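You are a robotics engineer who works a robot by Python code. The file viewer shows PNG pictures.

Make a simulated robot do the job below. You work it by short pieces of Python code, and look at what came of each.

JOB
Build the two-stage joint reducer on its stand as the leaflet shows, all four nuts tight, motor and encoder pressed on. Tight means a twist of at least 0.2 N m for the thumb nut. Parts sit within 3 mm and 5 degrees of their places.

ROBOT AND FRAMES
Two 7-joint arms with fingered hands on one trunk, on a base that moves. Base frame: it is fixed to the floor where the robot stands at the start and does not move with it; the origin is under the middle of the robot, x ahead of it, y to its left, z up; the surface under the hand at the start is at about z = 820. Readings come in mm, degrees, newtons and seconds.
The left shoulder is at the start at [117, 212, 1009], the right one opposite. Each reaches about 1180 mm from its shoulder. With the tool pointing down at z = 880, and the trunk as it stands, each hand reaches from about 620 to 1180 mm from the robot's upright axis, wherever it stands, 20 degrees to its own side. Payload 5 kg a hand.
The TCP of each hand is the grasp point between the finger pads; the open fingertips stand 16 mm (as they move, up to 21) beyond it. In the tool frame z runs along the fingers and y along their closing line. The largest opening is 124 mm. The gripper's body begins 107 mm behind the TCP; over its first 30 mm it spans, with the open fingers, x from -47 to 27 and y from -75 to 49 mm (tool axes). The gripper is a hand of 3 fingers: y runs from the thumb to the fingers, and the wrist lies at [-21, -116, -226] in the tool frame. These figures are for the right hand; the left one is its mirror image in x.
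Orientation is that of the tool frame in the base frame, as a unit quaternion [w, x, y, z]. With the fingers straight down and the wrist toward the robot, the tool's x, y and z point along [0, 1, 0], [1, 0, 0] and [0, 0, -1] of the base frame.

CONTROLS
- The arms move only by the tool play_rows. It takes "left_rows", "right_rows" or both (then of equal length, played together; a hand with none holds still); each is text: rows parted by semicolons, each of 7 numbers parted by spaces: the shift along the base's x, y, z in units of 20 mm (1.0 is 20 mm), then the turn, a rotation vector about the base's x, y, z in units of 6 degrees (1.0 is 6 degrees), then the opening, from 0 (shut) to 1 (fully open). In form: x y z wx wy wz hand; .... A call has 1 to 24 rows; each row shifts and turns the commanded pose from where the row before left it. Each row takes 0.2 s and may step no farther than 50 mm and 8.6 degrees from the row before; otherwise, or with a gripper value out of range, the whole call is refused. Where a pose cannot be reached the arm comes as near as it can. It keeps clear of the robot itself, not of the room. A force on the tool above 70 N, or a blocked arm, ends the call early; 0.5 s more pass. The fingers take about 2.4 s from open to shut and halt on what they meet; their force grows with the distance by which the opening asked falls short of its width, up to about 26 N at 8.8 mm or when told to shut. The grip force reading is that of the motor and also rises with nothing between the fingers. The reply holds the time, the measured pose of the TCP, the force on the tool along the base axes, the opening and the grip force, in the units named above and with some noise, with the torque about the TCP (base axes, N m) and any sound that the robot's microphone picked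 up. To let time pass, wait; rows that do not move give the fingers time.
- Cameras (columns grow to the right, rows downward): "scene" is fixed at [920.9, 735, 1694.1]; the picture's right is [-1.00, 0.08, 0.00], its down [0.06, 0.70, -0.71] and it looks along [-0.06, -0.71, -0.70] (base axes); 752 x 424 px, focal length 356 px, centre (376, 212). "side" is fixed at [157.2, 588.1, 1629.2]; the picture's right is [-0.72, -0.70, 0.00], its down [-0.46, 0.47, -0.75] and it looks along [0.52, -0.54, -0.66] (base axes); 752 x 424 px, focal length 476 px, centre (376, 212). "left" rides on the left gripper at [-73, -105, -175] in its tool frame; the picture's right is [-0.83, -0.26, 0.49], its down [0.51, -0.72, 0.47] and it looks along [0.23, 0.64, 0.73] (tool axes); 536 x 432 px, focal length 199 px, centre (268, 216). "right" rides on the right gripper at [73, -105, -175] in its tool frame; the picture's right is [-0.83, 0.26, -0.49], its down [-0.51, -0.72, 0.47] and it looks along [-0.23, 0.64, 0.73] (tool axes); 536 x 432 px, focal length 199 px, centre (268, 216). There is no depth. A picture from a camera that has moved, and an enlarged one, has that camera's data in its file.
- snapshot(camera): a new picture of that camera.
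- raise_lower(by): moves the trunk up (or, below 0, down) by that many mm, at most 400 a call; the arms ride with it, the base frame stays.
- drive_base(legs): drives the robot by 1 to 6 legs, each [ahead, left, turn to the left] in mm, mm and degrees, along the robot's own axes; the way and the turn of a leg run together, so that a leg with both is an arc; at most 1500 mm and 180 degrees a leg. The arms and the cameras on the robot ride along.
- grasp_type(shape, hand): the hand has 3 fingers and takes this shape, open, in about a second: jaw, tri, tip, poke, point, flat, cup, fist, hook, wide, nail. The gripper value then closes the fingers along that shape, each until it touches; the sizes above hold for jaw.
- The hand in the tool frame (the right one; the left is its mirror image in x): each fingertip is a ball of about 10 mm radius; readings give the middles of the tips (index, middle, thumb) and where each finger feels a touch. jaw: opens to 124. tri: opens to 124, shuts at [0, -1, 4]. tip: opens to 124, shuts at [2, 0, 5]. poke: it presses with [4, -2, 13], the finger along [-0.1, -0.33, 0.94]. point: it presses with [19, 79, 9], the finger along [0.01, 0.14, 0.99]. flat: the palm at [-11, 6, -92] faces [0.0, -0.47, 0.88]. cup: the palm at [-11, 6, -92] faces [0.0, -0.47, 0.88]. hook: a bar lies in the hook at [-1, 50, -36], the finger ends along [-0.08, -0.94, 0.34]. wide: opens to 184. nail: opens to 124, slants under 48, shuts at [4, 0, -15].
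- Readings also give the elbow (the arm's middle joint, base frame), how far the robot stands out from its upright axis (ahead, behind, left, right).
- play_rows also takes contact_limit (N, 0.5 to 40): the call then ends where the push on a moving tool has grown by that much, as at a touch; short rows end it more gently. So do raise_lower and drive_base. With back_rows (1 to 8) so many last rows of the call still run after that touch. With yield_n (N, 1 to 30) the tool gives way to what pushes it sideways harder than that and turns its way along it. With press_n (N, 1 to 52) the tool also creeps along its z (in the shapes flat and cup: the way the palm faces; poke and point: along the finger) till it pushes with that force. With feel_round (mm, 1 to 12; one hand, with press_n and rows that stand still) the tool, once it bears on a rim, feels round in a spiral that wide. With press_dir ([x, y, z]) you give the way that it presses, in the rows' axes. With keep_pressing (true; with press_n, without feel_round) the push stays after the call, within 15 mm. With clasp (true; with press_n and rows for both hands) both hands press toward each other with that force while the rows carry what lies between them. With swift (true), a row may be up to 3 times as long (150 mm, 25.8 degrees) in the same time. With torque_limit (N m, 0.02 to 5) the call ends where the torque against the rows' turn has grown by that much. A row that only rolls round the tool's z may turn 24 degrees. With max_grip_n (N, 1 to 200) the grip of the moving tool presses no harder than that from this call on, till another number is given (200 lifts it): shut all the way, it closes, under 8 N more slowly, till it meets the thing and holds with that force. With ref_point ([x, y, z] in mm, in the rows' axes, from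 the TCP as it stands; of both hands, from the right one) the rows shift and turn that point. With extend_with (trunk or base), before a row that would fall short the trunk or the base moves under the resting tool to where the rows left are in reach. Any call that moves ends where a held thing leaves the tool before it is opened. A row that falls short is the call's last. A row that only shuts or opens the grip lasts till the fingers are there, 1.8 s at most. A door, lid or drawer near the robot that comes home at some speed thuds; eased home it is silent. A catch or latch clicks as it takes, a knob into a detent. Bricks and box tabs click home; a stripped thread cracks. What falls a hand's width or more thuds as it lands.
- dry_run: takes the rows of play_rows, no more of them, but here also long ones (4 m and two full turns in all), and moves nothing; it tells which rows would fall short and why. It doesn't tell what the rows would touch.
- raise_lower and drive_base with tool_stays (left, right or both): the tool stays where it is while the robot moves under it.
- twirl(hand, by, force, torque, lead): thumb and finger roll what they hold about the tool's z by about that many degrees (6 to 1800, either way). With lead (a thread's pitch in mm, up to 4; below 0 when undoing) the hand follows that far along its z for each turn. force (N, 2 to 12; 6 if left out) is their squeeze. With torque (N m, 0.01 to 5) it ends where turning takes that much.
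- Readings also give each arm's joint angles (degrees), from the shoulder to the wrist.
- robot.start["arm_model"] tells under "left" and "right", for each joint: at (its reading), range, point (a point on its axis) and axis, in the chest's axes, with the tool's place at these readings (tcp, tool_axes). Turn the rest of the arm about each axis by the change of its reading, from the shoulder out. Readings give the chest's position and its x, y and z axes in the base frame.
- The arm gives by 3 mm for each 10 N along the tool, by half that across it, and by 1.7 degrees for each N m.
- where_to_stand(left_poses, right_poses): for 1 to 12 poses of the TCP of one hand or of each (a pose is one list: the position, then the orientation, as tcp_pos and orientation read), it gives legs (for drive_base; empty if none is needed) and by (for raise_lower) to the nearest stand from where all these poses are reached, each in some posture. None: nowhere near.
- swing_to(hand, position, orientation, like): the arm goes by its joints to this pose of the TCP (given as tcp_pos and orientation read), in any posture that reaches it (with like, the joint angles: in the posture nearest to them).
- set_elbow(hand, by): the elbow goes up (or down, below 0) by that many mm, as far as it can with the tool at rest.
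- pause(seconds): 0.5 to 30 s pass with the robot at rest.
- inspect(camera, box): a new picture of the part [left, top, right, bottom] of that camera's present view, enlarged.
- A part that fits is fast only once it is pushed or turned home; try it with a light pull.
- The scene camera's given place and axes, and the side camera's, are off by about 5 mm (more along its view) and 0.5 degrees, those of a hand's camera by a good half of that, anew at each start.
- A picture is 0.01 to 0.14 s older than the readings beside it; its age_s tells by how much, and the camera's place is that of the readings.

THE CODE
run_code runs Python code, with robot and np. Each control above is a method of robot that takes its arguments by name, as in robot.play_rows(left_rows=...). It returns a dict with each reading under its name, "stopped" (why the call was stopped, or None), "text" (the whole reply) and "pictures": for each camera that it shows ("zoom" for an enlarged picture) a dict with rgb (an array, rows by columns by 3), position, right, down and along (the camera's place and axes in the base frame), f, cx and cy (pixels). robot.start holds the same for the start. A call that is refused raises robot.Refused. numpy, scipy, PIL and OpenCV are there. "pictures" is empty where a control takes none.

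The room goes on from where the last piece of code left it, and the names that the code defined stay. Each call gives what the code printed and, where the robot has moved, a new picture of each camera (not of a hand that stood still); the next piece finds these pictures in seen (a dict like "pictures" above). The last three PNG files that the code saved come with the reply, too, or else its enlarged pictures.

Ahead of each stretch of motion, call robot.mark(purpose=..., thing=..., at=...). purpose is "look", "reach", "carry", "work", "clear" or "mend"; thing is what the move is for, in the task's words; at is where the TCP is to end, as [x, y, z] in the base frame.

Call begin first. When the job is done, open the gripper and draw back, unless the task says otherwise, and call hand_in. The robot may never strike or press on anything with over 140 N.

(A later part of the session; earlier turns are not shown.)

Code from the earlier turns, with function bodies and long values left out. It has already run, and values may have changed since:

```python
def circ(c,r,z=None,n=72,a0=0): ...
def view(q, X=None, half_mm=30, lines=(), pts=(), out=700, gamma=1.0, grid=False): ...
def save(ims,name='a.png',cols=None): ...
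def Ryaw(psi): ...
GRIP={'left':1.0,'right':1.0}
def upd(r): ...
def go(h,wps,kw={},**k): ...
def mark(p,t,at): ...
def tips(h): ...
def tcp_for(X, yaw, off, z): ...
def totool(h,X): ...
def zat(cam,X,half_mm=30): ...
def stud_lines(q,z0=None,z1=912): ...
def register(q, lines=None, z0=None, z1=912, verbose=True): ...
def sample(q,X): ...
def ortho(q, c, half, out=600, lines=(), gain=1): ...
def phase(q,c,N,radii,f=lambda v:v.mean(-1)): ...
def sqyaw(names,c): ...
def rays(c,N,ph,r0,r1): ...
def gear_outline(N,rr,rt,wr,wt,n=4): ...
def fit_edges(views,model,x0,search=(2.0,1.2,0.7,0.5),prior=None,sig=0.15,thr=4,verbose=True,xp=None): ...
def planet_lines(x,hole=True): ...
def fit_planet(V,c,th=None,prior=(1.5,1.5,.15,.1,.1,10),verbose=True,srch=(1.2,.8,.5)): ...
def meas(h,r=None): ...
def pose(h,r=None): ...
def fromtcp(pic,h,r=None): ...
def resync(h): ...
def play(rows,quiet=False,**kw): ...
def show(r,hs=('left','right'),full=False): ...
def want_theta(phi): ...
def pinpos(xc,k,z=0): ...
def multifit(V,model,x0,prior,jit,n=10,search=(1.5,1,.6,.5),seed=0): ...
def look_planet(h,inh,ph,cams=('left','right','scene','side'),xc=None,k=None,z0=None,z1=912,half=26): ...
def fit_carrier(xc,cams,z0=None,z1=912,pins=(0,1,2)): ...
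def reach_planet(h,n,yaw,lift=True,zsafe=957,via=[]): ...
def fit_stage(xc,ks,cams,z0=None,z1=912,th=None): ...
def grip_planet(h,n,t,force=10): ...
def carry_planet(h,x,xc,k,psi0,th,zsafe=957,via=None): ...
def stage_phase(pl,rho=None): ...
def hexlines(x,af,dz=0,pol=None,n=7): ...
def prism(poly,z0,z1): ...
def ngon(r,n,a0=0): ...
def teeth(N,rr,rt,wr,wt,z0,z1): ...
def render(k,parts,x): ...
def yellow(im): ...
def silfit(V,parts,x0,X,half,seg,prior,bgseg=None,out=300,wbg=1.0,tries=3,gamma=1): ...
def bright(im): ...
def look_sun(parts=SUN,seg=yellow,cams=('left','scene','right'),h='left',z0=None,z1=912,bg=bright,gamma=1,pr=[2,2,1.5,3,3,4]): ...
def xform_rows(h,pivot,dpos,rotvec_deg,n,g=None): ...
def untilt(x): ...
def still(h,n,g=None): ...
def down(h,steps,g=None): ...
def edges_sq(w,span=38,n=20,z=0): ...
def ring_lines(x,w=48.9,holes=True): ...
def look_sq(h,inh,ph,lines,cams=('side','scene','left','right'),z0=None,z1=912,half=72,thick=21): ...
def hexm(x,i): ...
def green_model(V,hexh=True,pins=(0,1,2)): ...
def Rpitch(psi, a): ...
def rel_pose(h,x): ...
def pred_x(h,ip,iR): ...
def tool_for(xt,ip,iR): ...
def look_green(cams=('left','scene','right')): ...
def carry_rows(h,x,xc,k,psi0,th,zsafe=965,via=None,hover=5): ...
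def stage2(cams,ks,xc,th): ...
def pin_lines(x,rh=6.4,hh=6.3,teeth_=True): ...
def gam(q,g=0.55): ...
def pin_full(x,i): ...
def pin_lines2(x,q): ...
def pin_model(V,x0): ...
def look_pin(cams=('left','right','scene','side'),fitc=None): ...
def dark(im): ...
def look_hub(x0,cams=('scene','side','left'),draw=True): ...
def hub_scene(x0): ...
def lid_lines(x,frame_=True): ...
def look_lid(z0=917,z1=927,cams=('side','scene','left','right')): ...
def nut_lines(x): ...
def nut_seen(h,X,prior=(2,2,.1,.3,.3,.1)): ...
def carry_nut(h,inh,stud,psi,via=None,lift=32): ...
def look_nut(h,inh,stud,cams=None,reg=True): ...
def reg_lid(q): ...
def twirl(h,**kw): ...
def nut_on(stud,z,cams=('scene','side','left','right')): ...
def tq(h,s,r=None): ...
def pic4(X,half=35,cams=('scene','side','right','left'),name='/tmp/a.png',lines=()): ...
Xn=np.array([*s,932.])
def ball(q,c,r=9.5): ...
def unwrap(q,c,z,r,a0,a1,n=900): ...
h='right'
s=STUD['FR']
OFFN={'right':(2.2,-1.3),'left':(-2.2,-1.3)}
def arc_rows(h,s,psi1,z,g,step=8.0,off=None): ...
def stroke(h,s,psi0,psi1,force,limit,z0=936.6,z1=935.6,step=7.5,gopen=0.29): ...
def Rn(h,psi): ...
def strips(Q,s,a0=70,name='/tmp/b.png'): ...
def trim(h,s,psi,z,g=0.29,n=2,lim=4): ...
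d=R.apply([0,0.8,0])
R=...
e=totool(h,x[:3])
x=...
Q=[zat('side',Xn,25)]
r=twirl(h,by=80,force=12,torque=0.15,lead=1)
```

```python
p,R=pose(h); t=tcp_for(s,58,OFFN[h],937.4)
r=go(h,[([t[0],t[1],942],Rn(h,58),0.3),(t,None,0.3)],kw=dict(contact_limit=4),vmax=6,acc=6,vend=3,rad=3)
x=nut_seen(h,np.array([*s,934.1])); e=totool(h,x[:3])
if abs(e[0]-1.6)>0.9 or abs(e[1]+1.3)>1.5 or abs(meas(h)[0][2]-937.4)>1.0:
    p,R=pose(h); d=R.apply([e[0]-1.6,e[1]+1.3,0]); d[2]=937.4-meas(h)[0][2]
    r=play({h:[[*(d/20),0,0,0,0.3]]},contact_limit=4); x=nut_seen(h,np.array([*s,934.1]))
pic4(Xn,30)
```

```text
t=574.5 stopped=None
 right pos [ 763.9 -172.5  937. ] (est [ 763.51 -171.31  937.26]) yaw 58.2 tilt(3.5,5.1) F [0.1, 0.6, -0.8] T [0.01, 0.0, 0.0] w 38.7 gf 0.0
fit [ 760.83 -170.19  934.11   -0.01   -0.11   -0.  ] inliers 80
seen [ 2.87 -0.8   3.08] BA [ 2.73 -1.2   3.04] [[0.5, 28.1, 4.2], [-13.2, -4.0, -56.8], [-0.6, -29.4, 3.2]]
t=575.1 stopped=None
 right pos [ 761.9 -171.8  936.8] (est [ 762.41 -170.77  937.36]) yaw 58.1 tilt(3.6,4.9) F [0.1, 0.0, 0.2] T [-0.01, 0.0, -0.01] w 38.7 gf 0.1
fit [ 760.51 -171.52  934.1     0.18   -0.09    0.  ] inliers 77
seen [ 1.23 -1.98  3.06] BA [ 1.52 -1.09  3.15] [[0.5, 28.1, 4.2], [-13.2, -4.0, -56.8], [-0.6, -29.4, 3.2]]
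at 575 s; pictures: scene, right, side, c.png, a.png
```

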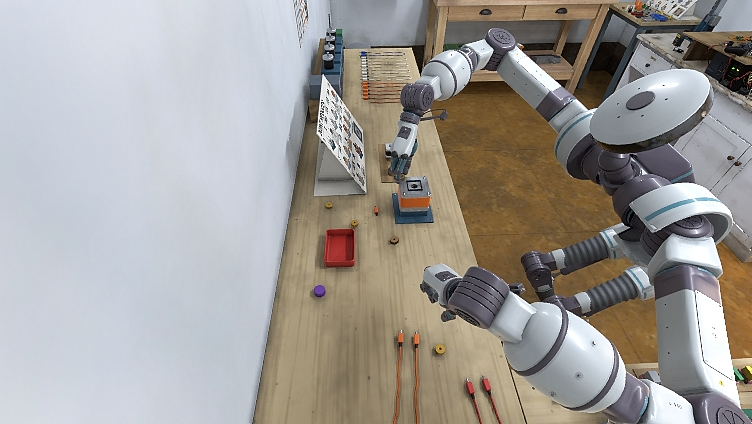

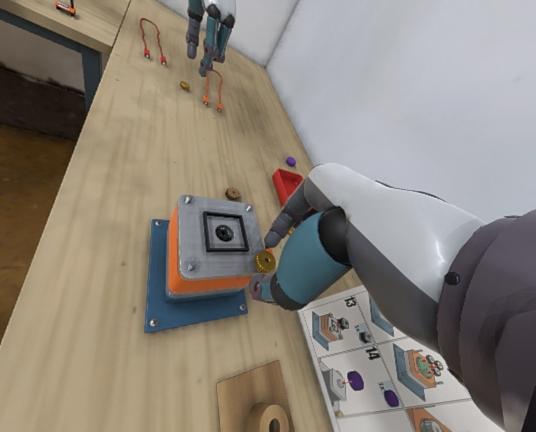

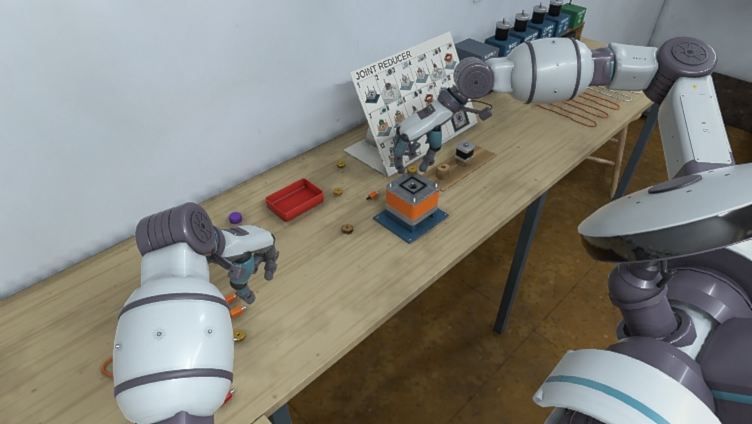

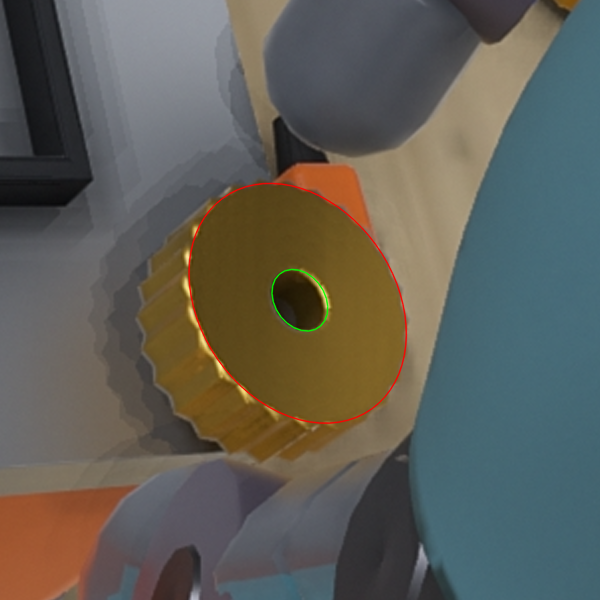

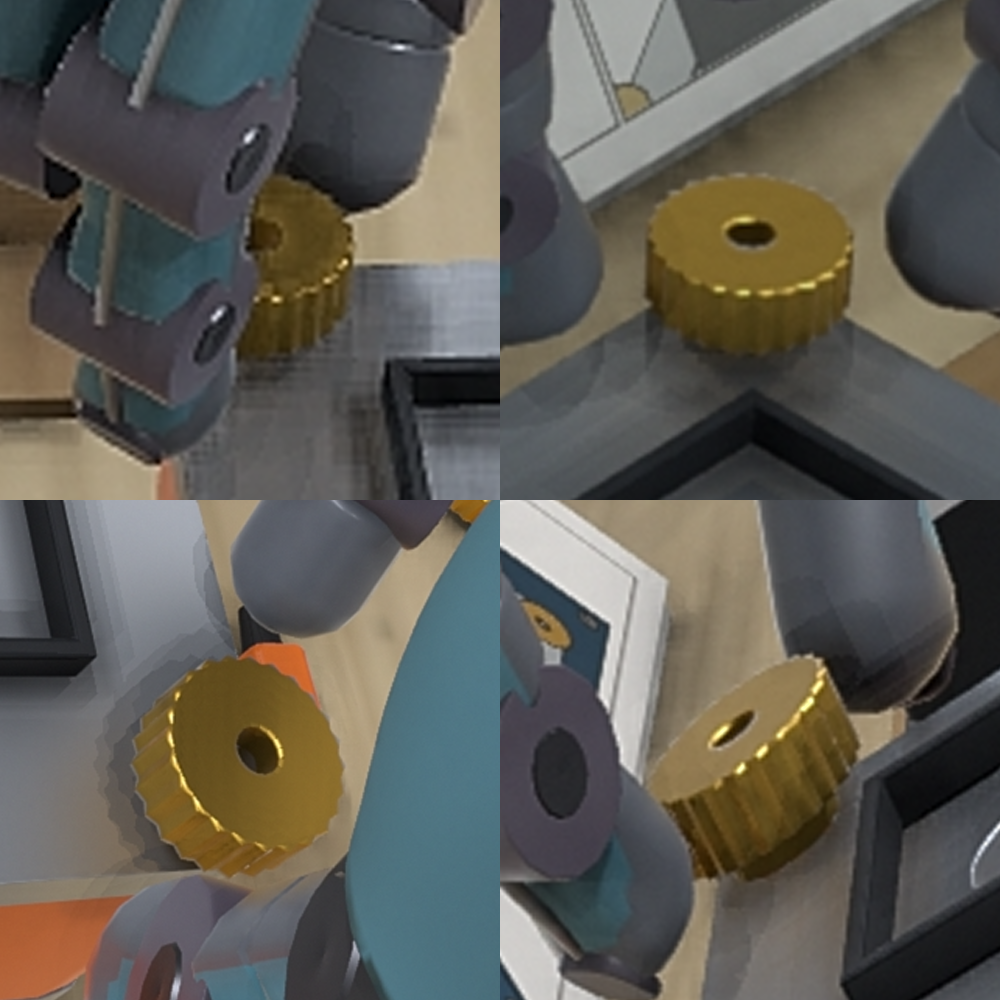

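```python
Q=[zat('side',Xn,25)]
r=twirl(h,by=30,force=12,torque=0.28,lead=1); print('tq %.3f'%tq(h,s))
Q.append(zat('side',Xn,25)); strips(Q,s); pic4(Xn,30)
```

```text
t=635.3 stopped=it turns too hard, or the strokes slip, at about 0.07 N m
 right pos [ 760.3 -172.9  950.5] (est [ 760.3 -172.9  950.5]) yaw 80.0 tilt(3.1,4.7) F [-0.5, -0.7, 0.2] T [0.04, -0.01, 0.0] w 39.2 gf 0.1
  fingers rolled: 17.0
  strokes: 6
[[1.4, 30.2, 5.5], [-13.2, -4.0, -56.8], [-0.2, -31.1, 2.9]]
tq -0.001
at 635 s; pictures: scene, right, side, b.png, a.png
```

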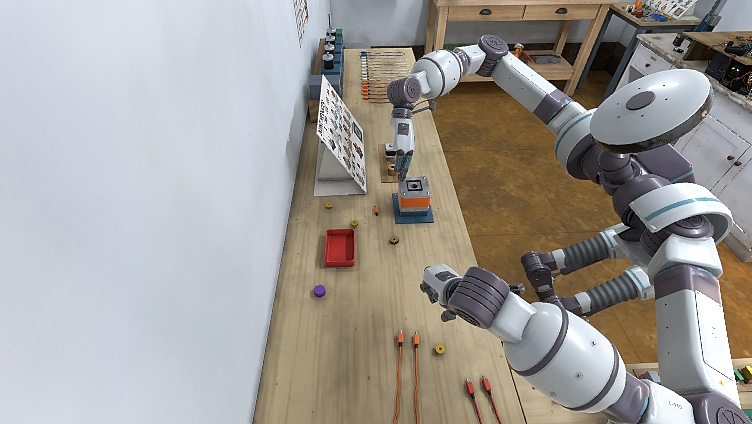

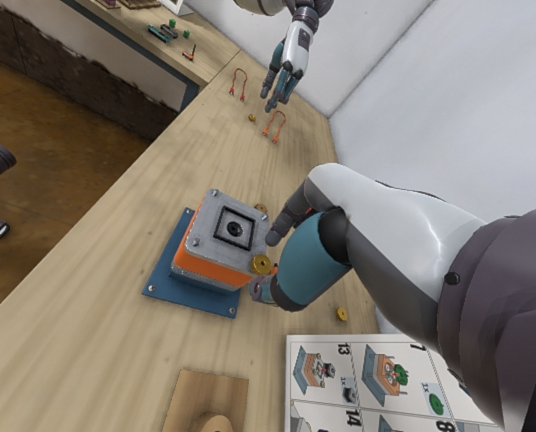

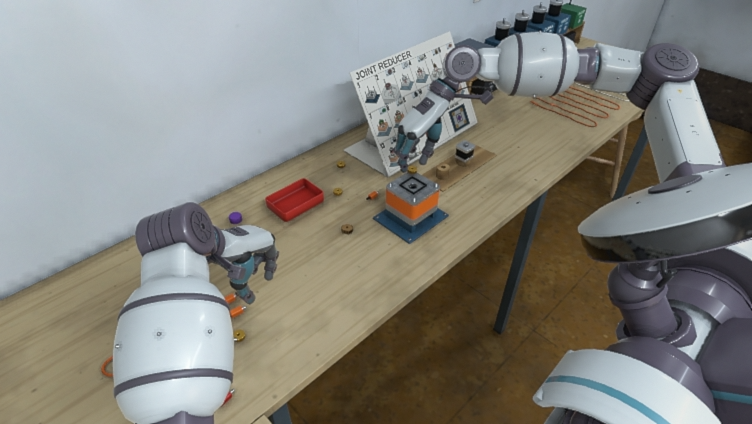

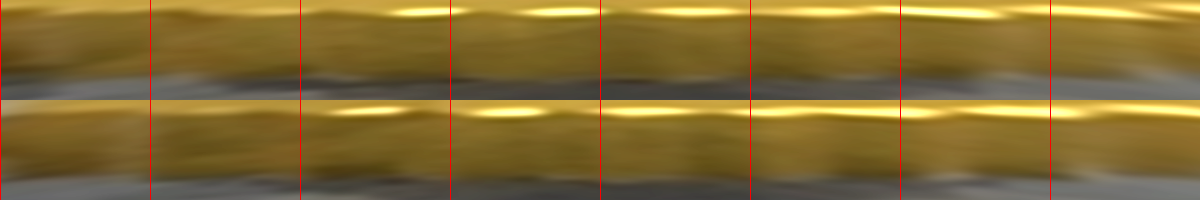

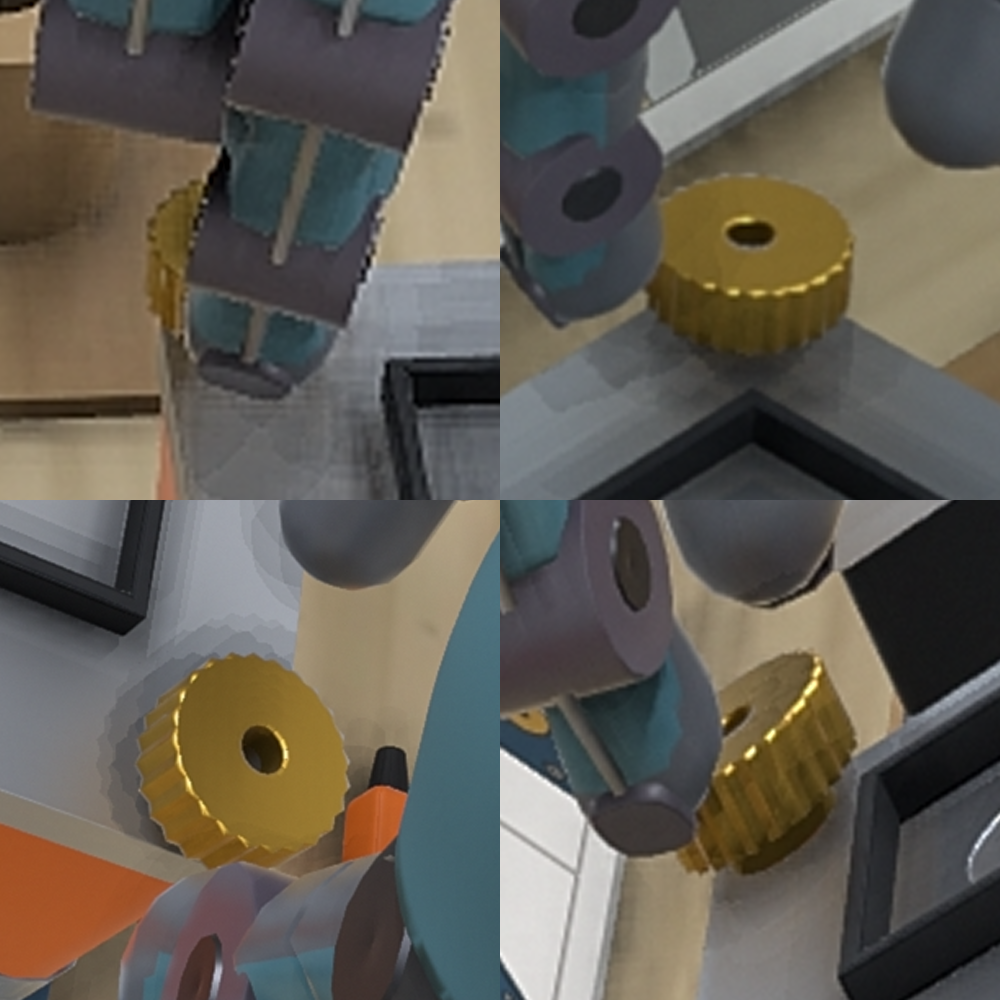

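```python
mark('mend','thumb nut',[*s,957])
t=tcp_for(s,50,(2.5,-0.5),958)
r=go(h,[(t,Ryaw(50),0.5)],vmax=6,acc=6)
r=upd(robot.grasp_type(shape='nail',hand=h)); GRIP[h]=1.0
r=play({h:still(h,1,0.27)}); print(r[h+'_fingertips'])
p,R=pose(h); T=tips(h); print(T)
Xc=np.array([*s,950.])
V=[zat(c,Xc,50) for c in ('scene','side','left','right')]
save([view(q,Xc,48,[ball(q,T[0],10),ball(q,T[2],10),circ([*s,934.1],12)],out=650) for q in V],'/tmp/a.png',2)
```

```text
t=636.8 stopped=None
 right pos [ 763.3 -171.4  958.1] (est [ 763.09 -171.68  958.03]) yaw 50.4 tilt(-0.1,-0.1) F [0.2, 0.5, -0.6] T [-0.01, -0.03, -0.01] w 60.0 gf 0.0
t=640.3 stopped=None
 right pos [ 763.4 -171.5  958.3] (est [ 763.2  -171.62  958.13]) yaw 50.4 tilt(-0.2,-0.2) F [-0.8, 0.4, 0.1] T [0.01, 0.0, -0.01] w 34.1 gf 0.0
  right_mean force: [0.15, 0.18, 0.24]
[[3.4, 25.5, -15.0], [-13.2, -4.0, -56.8], [2.7, -27.7, -17.0]]
[[ 776.91 -149.8   973.06]
 [ 770.92 -183.02 1014.93]
 [ 743.46 -191.17  975.21]]
at 640 s; pictures: scene, right, side, a.png
```

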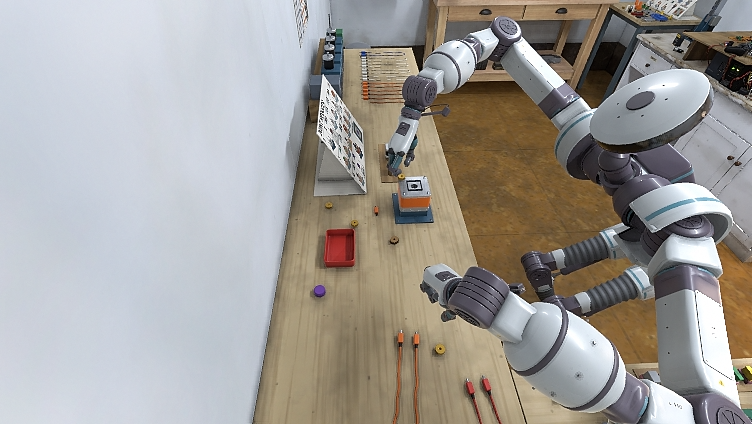

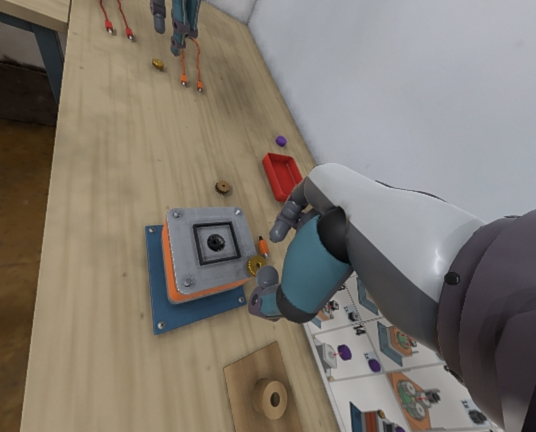

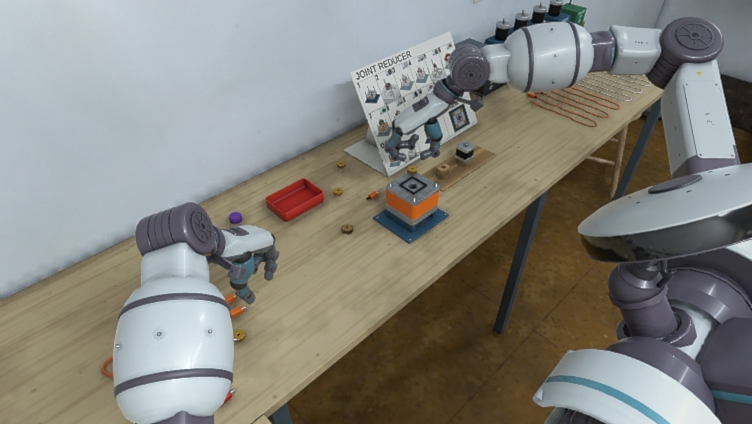

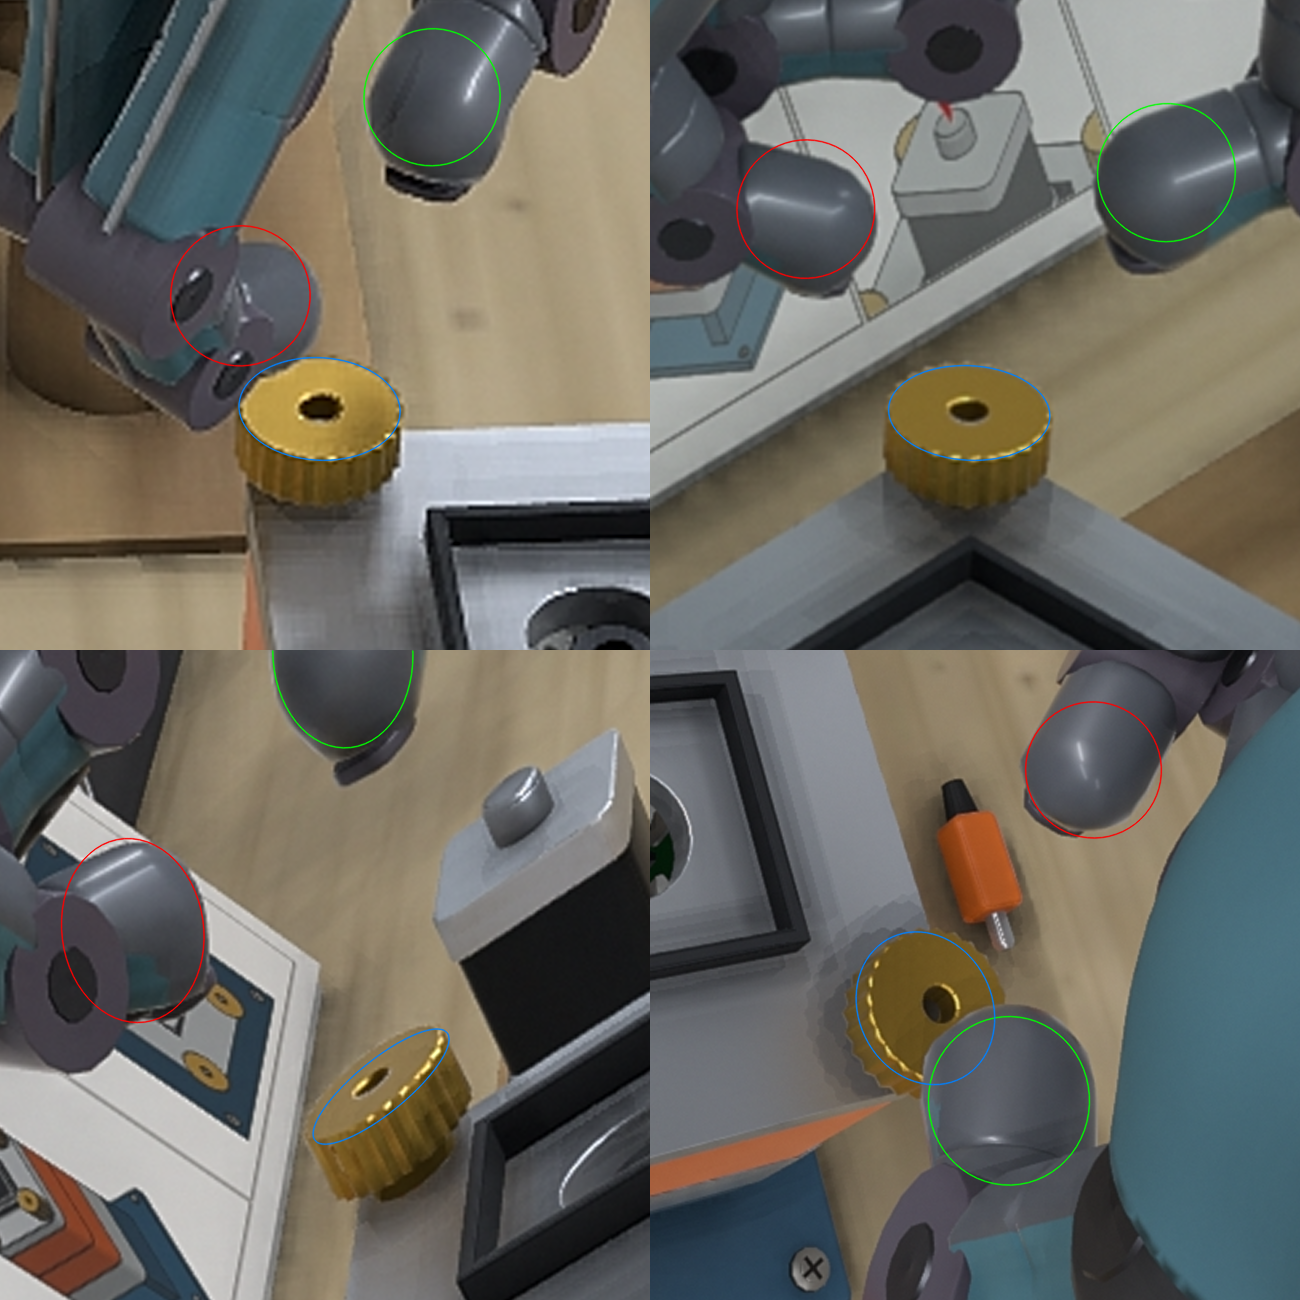

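```python
PITCH=-2; OFFN={'right':(3.6,-0.3),'left':(-3.6,-0.3)}
t=tcp_for(s,66,OFFN[h],925.3)
mark('work','thumb nut',t)
r=go(h,[([t[0],t[1],938],Rn(h,66),0.27),(t,None,0.27)],kw=dict(contact_limit=3),vmax=5,acc=5,vend=3,rad=3); print(r[h+'_fingertips'])
x=nut_seen(h,np.array([*s,934.1]))
def pic5(X=None,half=38):
    X=Xn if X is None else X; T=tips(h); V=[zat(c,X,half+4) for c in ('scene','side','left','right')]
    save([view(q,X,half,[],out=650) for q in V],'/tmp/a.png',2)
pic5()
```

```text
t=642.1 stopped=None
 right pos [ 763.7 -172.   924.7] (est [ 763.99 -171.87  925.09]) yaw 66.0 tilt(1.0,2.0) F [0.3, -0.2, -0.2] T [0.07, 0.0, 0.02] w 33.2 gf 0.0
[[3.2, 26.4, -15.2], [-13.2, -4.0, -56.8], [3.1, -28.1, -15.7]]
fit [ 761.56 -171.24  934.11    0.05   -0.07   -0.  ] inliers 76
seen [ 2.47 -0.08 -9.03] BA [ 3.48  0.16 -9.01] [[3.2, 26.4, -15.2], [-13.2, -4.0, -56.8], [3.1, -28.1, -15.7]]
at 642 s; pictures: scene, right, side, c.png, a.png
```

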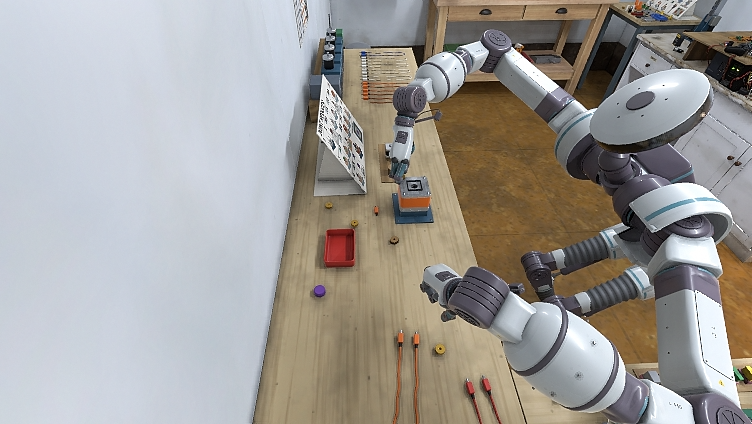

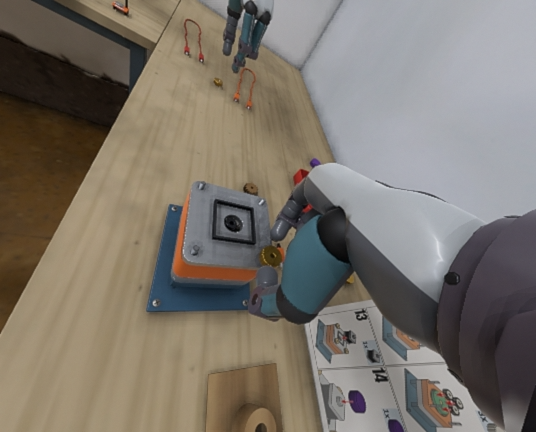

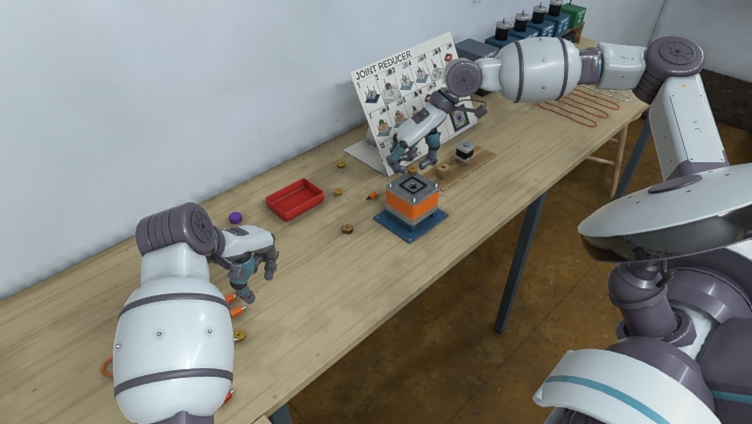

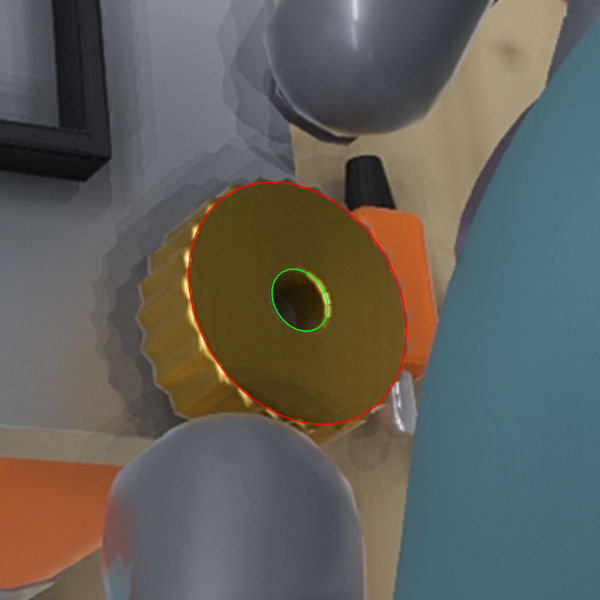

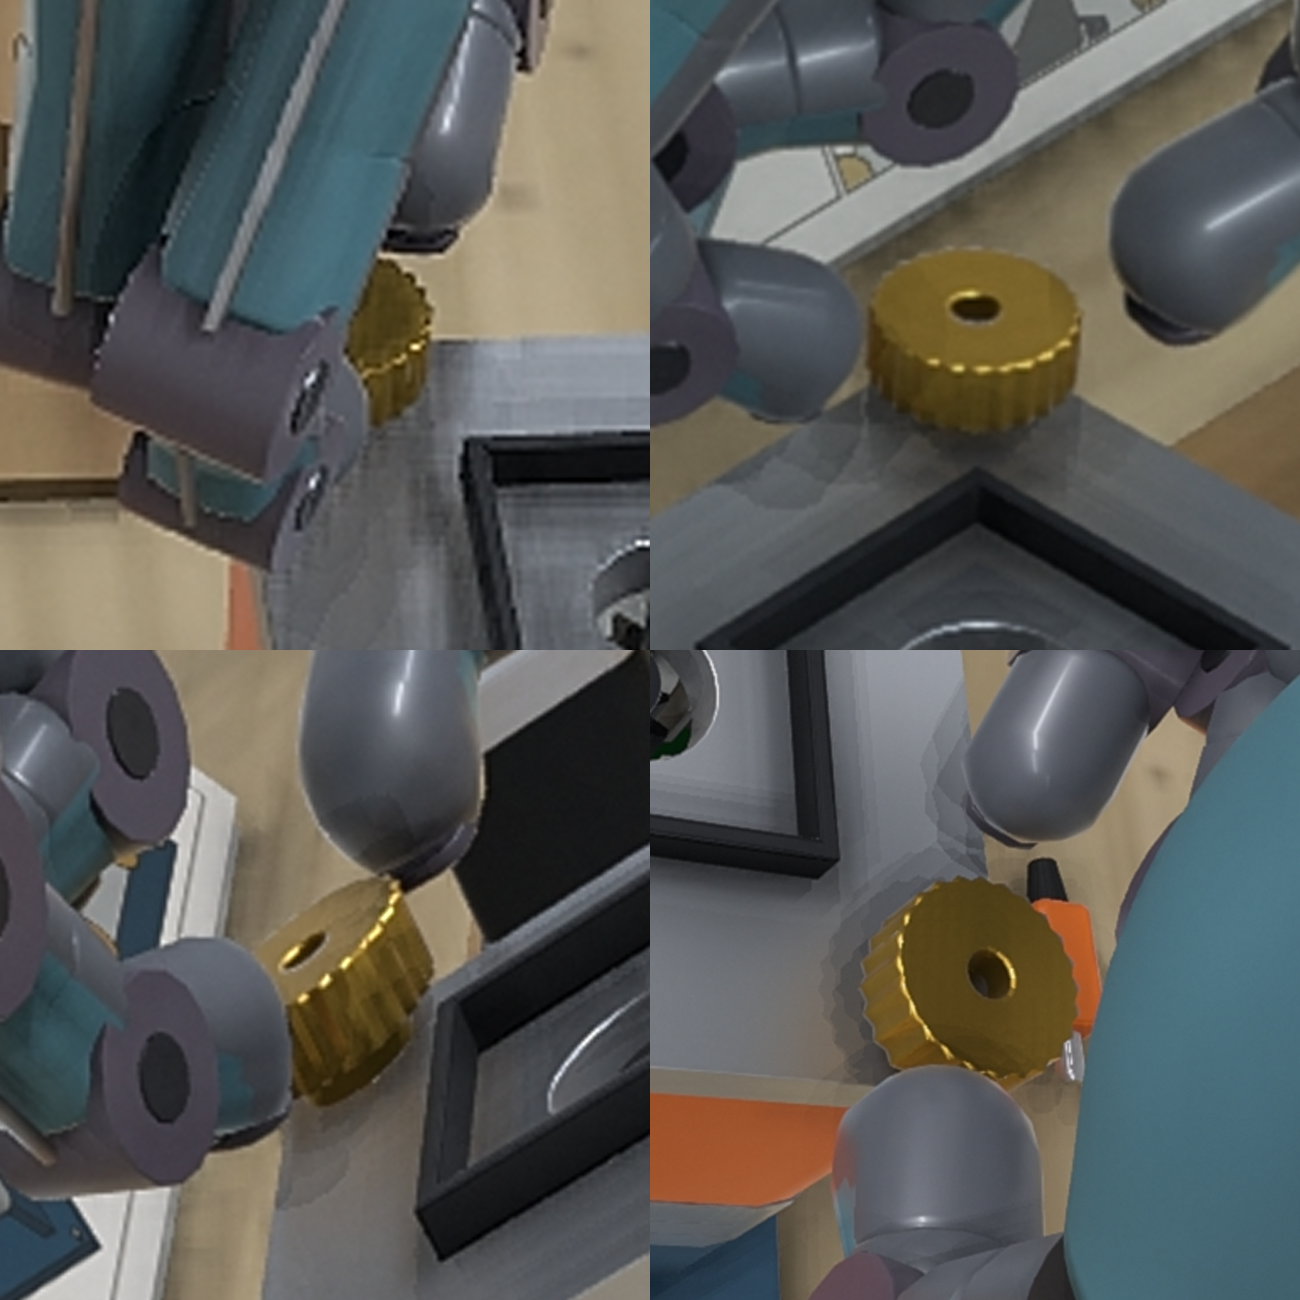

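```python
Q=[zat('side',Xn,25)]
p,R=pose(h); d=R.apply([-0.9,0,0]); d[2]=0.5
r=play({h:[[*(d/20),0,0,0,0.24]]+still(h,1,0.0)+still(h,4,0.0)},max_grip_n=16); print(r[h+'_fingertips'],'tq %.3f'%tq(h,s)); Q.append(zat('side',Xn,25))
if np.linalg.norm(r[h+'_ft_force'])<7:
    p,R=pose(h); r=play({h:xform_rows(h,[*s,p[2]],[0,0,0],[0,0,-12],2)},torque_limit=0.3); print(r[h+'_fingertips'],'tq %.3f'%tq(h,s)); Q.append(zat('side',Xn,25))
strips(Q,s); pic5()
```

```text
t=644.7 stopped=None
 right pos [ 764.4 -170.8  926.9] (est [ 764.67 -171.73  926.05]) yaw 66.0 tilt(1.0,2.0) F [2.0, 2.3, 1.8] T [-0.01, -0.04, -0.08] w 16.1 gf 14.9
  right_mean force: [0.98, 2.57, 0.97]
  right_touch: [[3.4, 12.4, -7.5], None, [1.2, -12.9, -5.8]]
[[5.6, 18.1, -14.6], [-12.7, -2.7, -67.5], [3.1, -21.7, -16.0]] tq -0.071
t=645.6 stopped=None
 right pos [ 764.3 -170.7  927. ] (est [ 764.33 -171.89  926.38]) yaw 54.0 tilt(1.3,1.9) F [-0.2, 3.4, 1.3] T [-0.04, -0.03, 0.1] w 15.0 gf 16.1
  right_touch: [[-0.9, 10.2, -5.5], None, [-0.6, -13.8, -5.8]]
[[5.6, 17.3, -14.4], [-12.6, -3.4, -70.6], [1.5, -20.9, -15.8]] tq 0.112
at 646 s; pictures: scene, right, side, b.png, a.png
```

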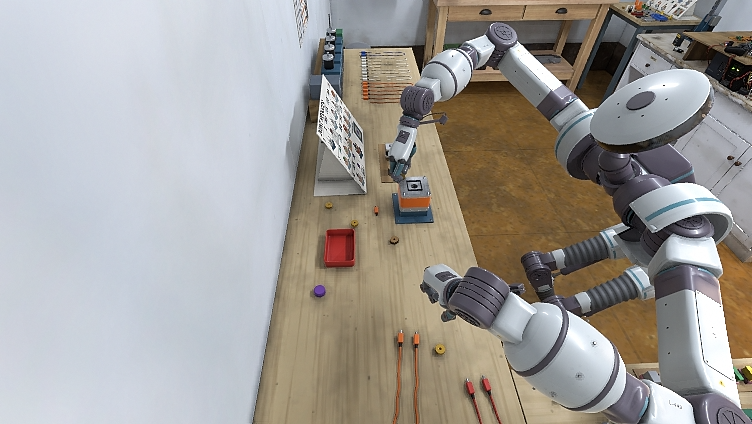

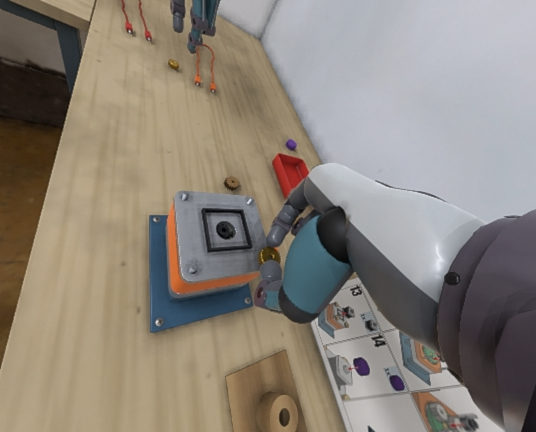

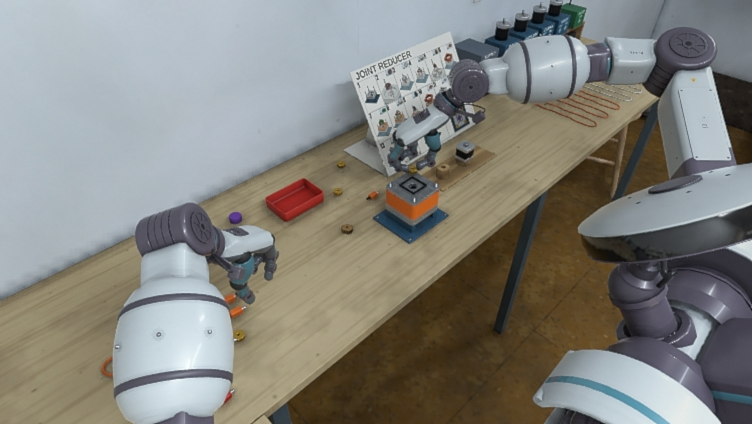

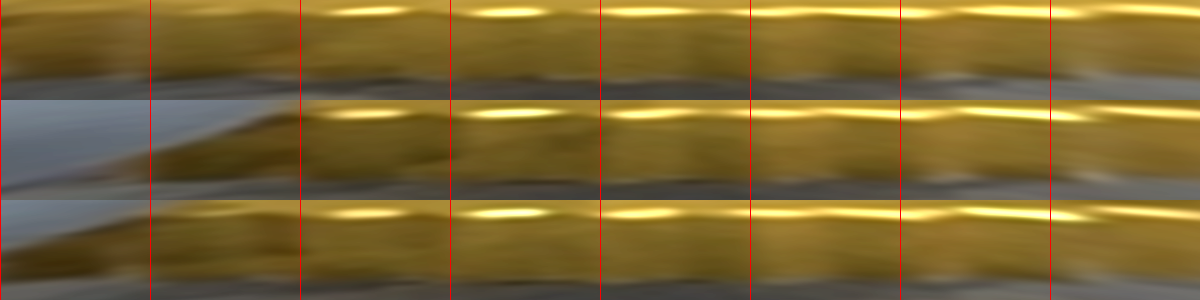

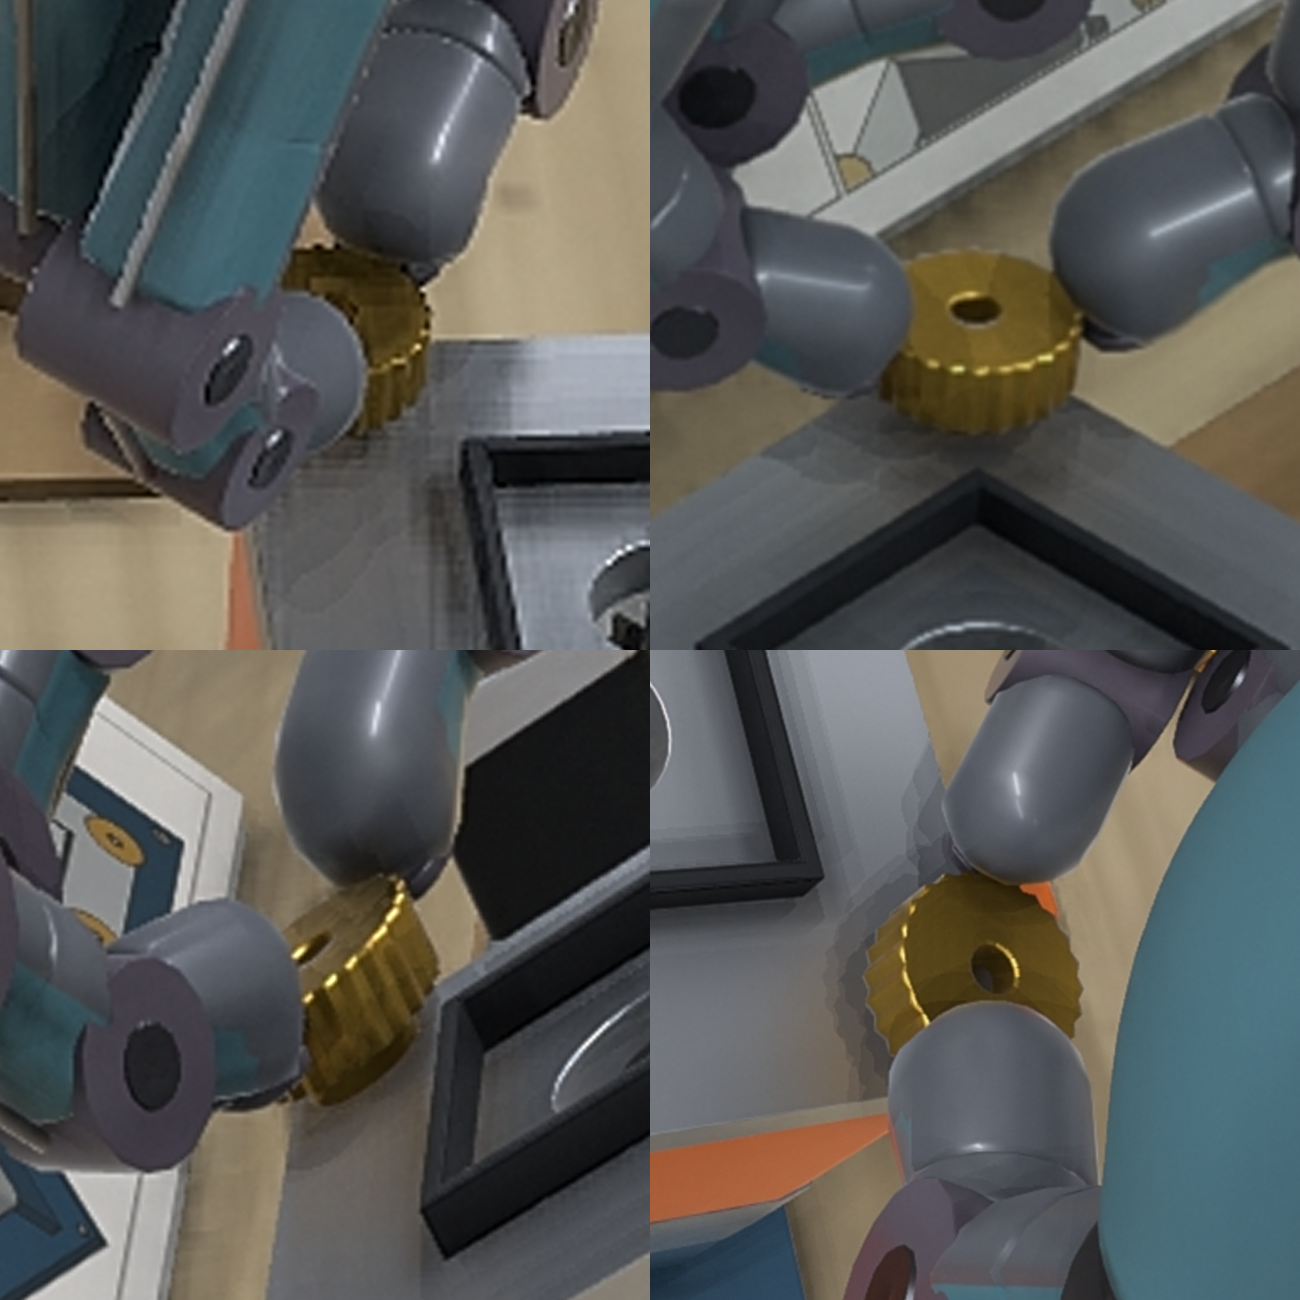

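```python
for i in range(3):
    p,R=pose(h); r=play({h:xform_rows(h,[*s,p[2]],[0,0,0],[0,0,-7],1)},torque_limit=0.25); print(r[h+'_fingertips'],'tq %.3f'%tq(h,s)); Q.append(zat('side',Xn,25))
    if r['stopped'] or tq(h,s)>0.27 or np.linalg.norm(r[h+'_ft_force'])>12: break
strips(Q,s); pic5()
```

```text
t=646.2 stopped=None
 right pos [ 765.2 -171.5  926.4] (est [ 764.52 -172.03  926.39]) yaw 47.2 tilt(1.5,1.9) F [0.4, 3.6, 1.7] T [-0.03, -0.01, 0.17] w 14.6 gf 15.9
  right_touch: [[2.3, 10.5, -5.2], None, [2.5, -14.1, -6.4]]
[[6.9, 17.0, -13.1], [-12.6, -3.4, -70.6], [0.5, -19.8, -16.3]] tq 0.186
t=646.8 stopped=None
 right pos [ 763.6 -172.   925.9] (est [ 764.07 -172.31  926.22]) yaw 39.9 tilt(1.8,1.6) F [3.7, 3.7, 2.6] T [0.0, -0.01, 0.19] w 14.5 gf 15.7
  right_touch: [[3.2, 11.1, -5.5], None, [1.6, -14.3, -6.7]]
[[7.1, 17.4, -12.6], [-12.6, -3.4, -70.6], [-0.4, -20.1, -16.1]] tq 0.206
t=647.5 stopped=None
 right pos [ 763.5 -172.3  926.1] (est [ 763.72 -172.56  926.18]) yaw 33.1 tilt(1.8,1.2) F [1.1, 2.2, 2.8] T [-0.01, -0.03, 0.21] w 14.6 gf 15.8
  right_touch: [[4.4, 11.1, -6.3], None, [0.9, -13.5, -6.1]]
[[7.1, 17.4, -12.6], [-12.6, -3.4, -70.6], [0.8, -20.0, -15.8]] tq 0.218
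at 647 s; pictures: scene, right, side, b.png, a.png
```

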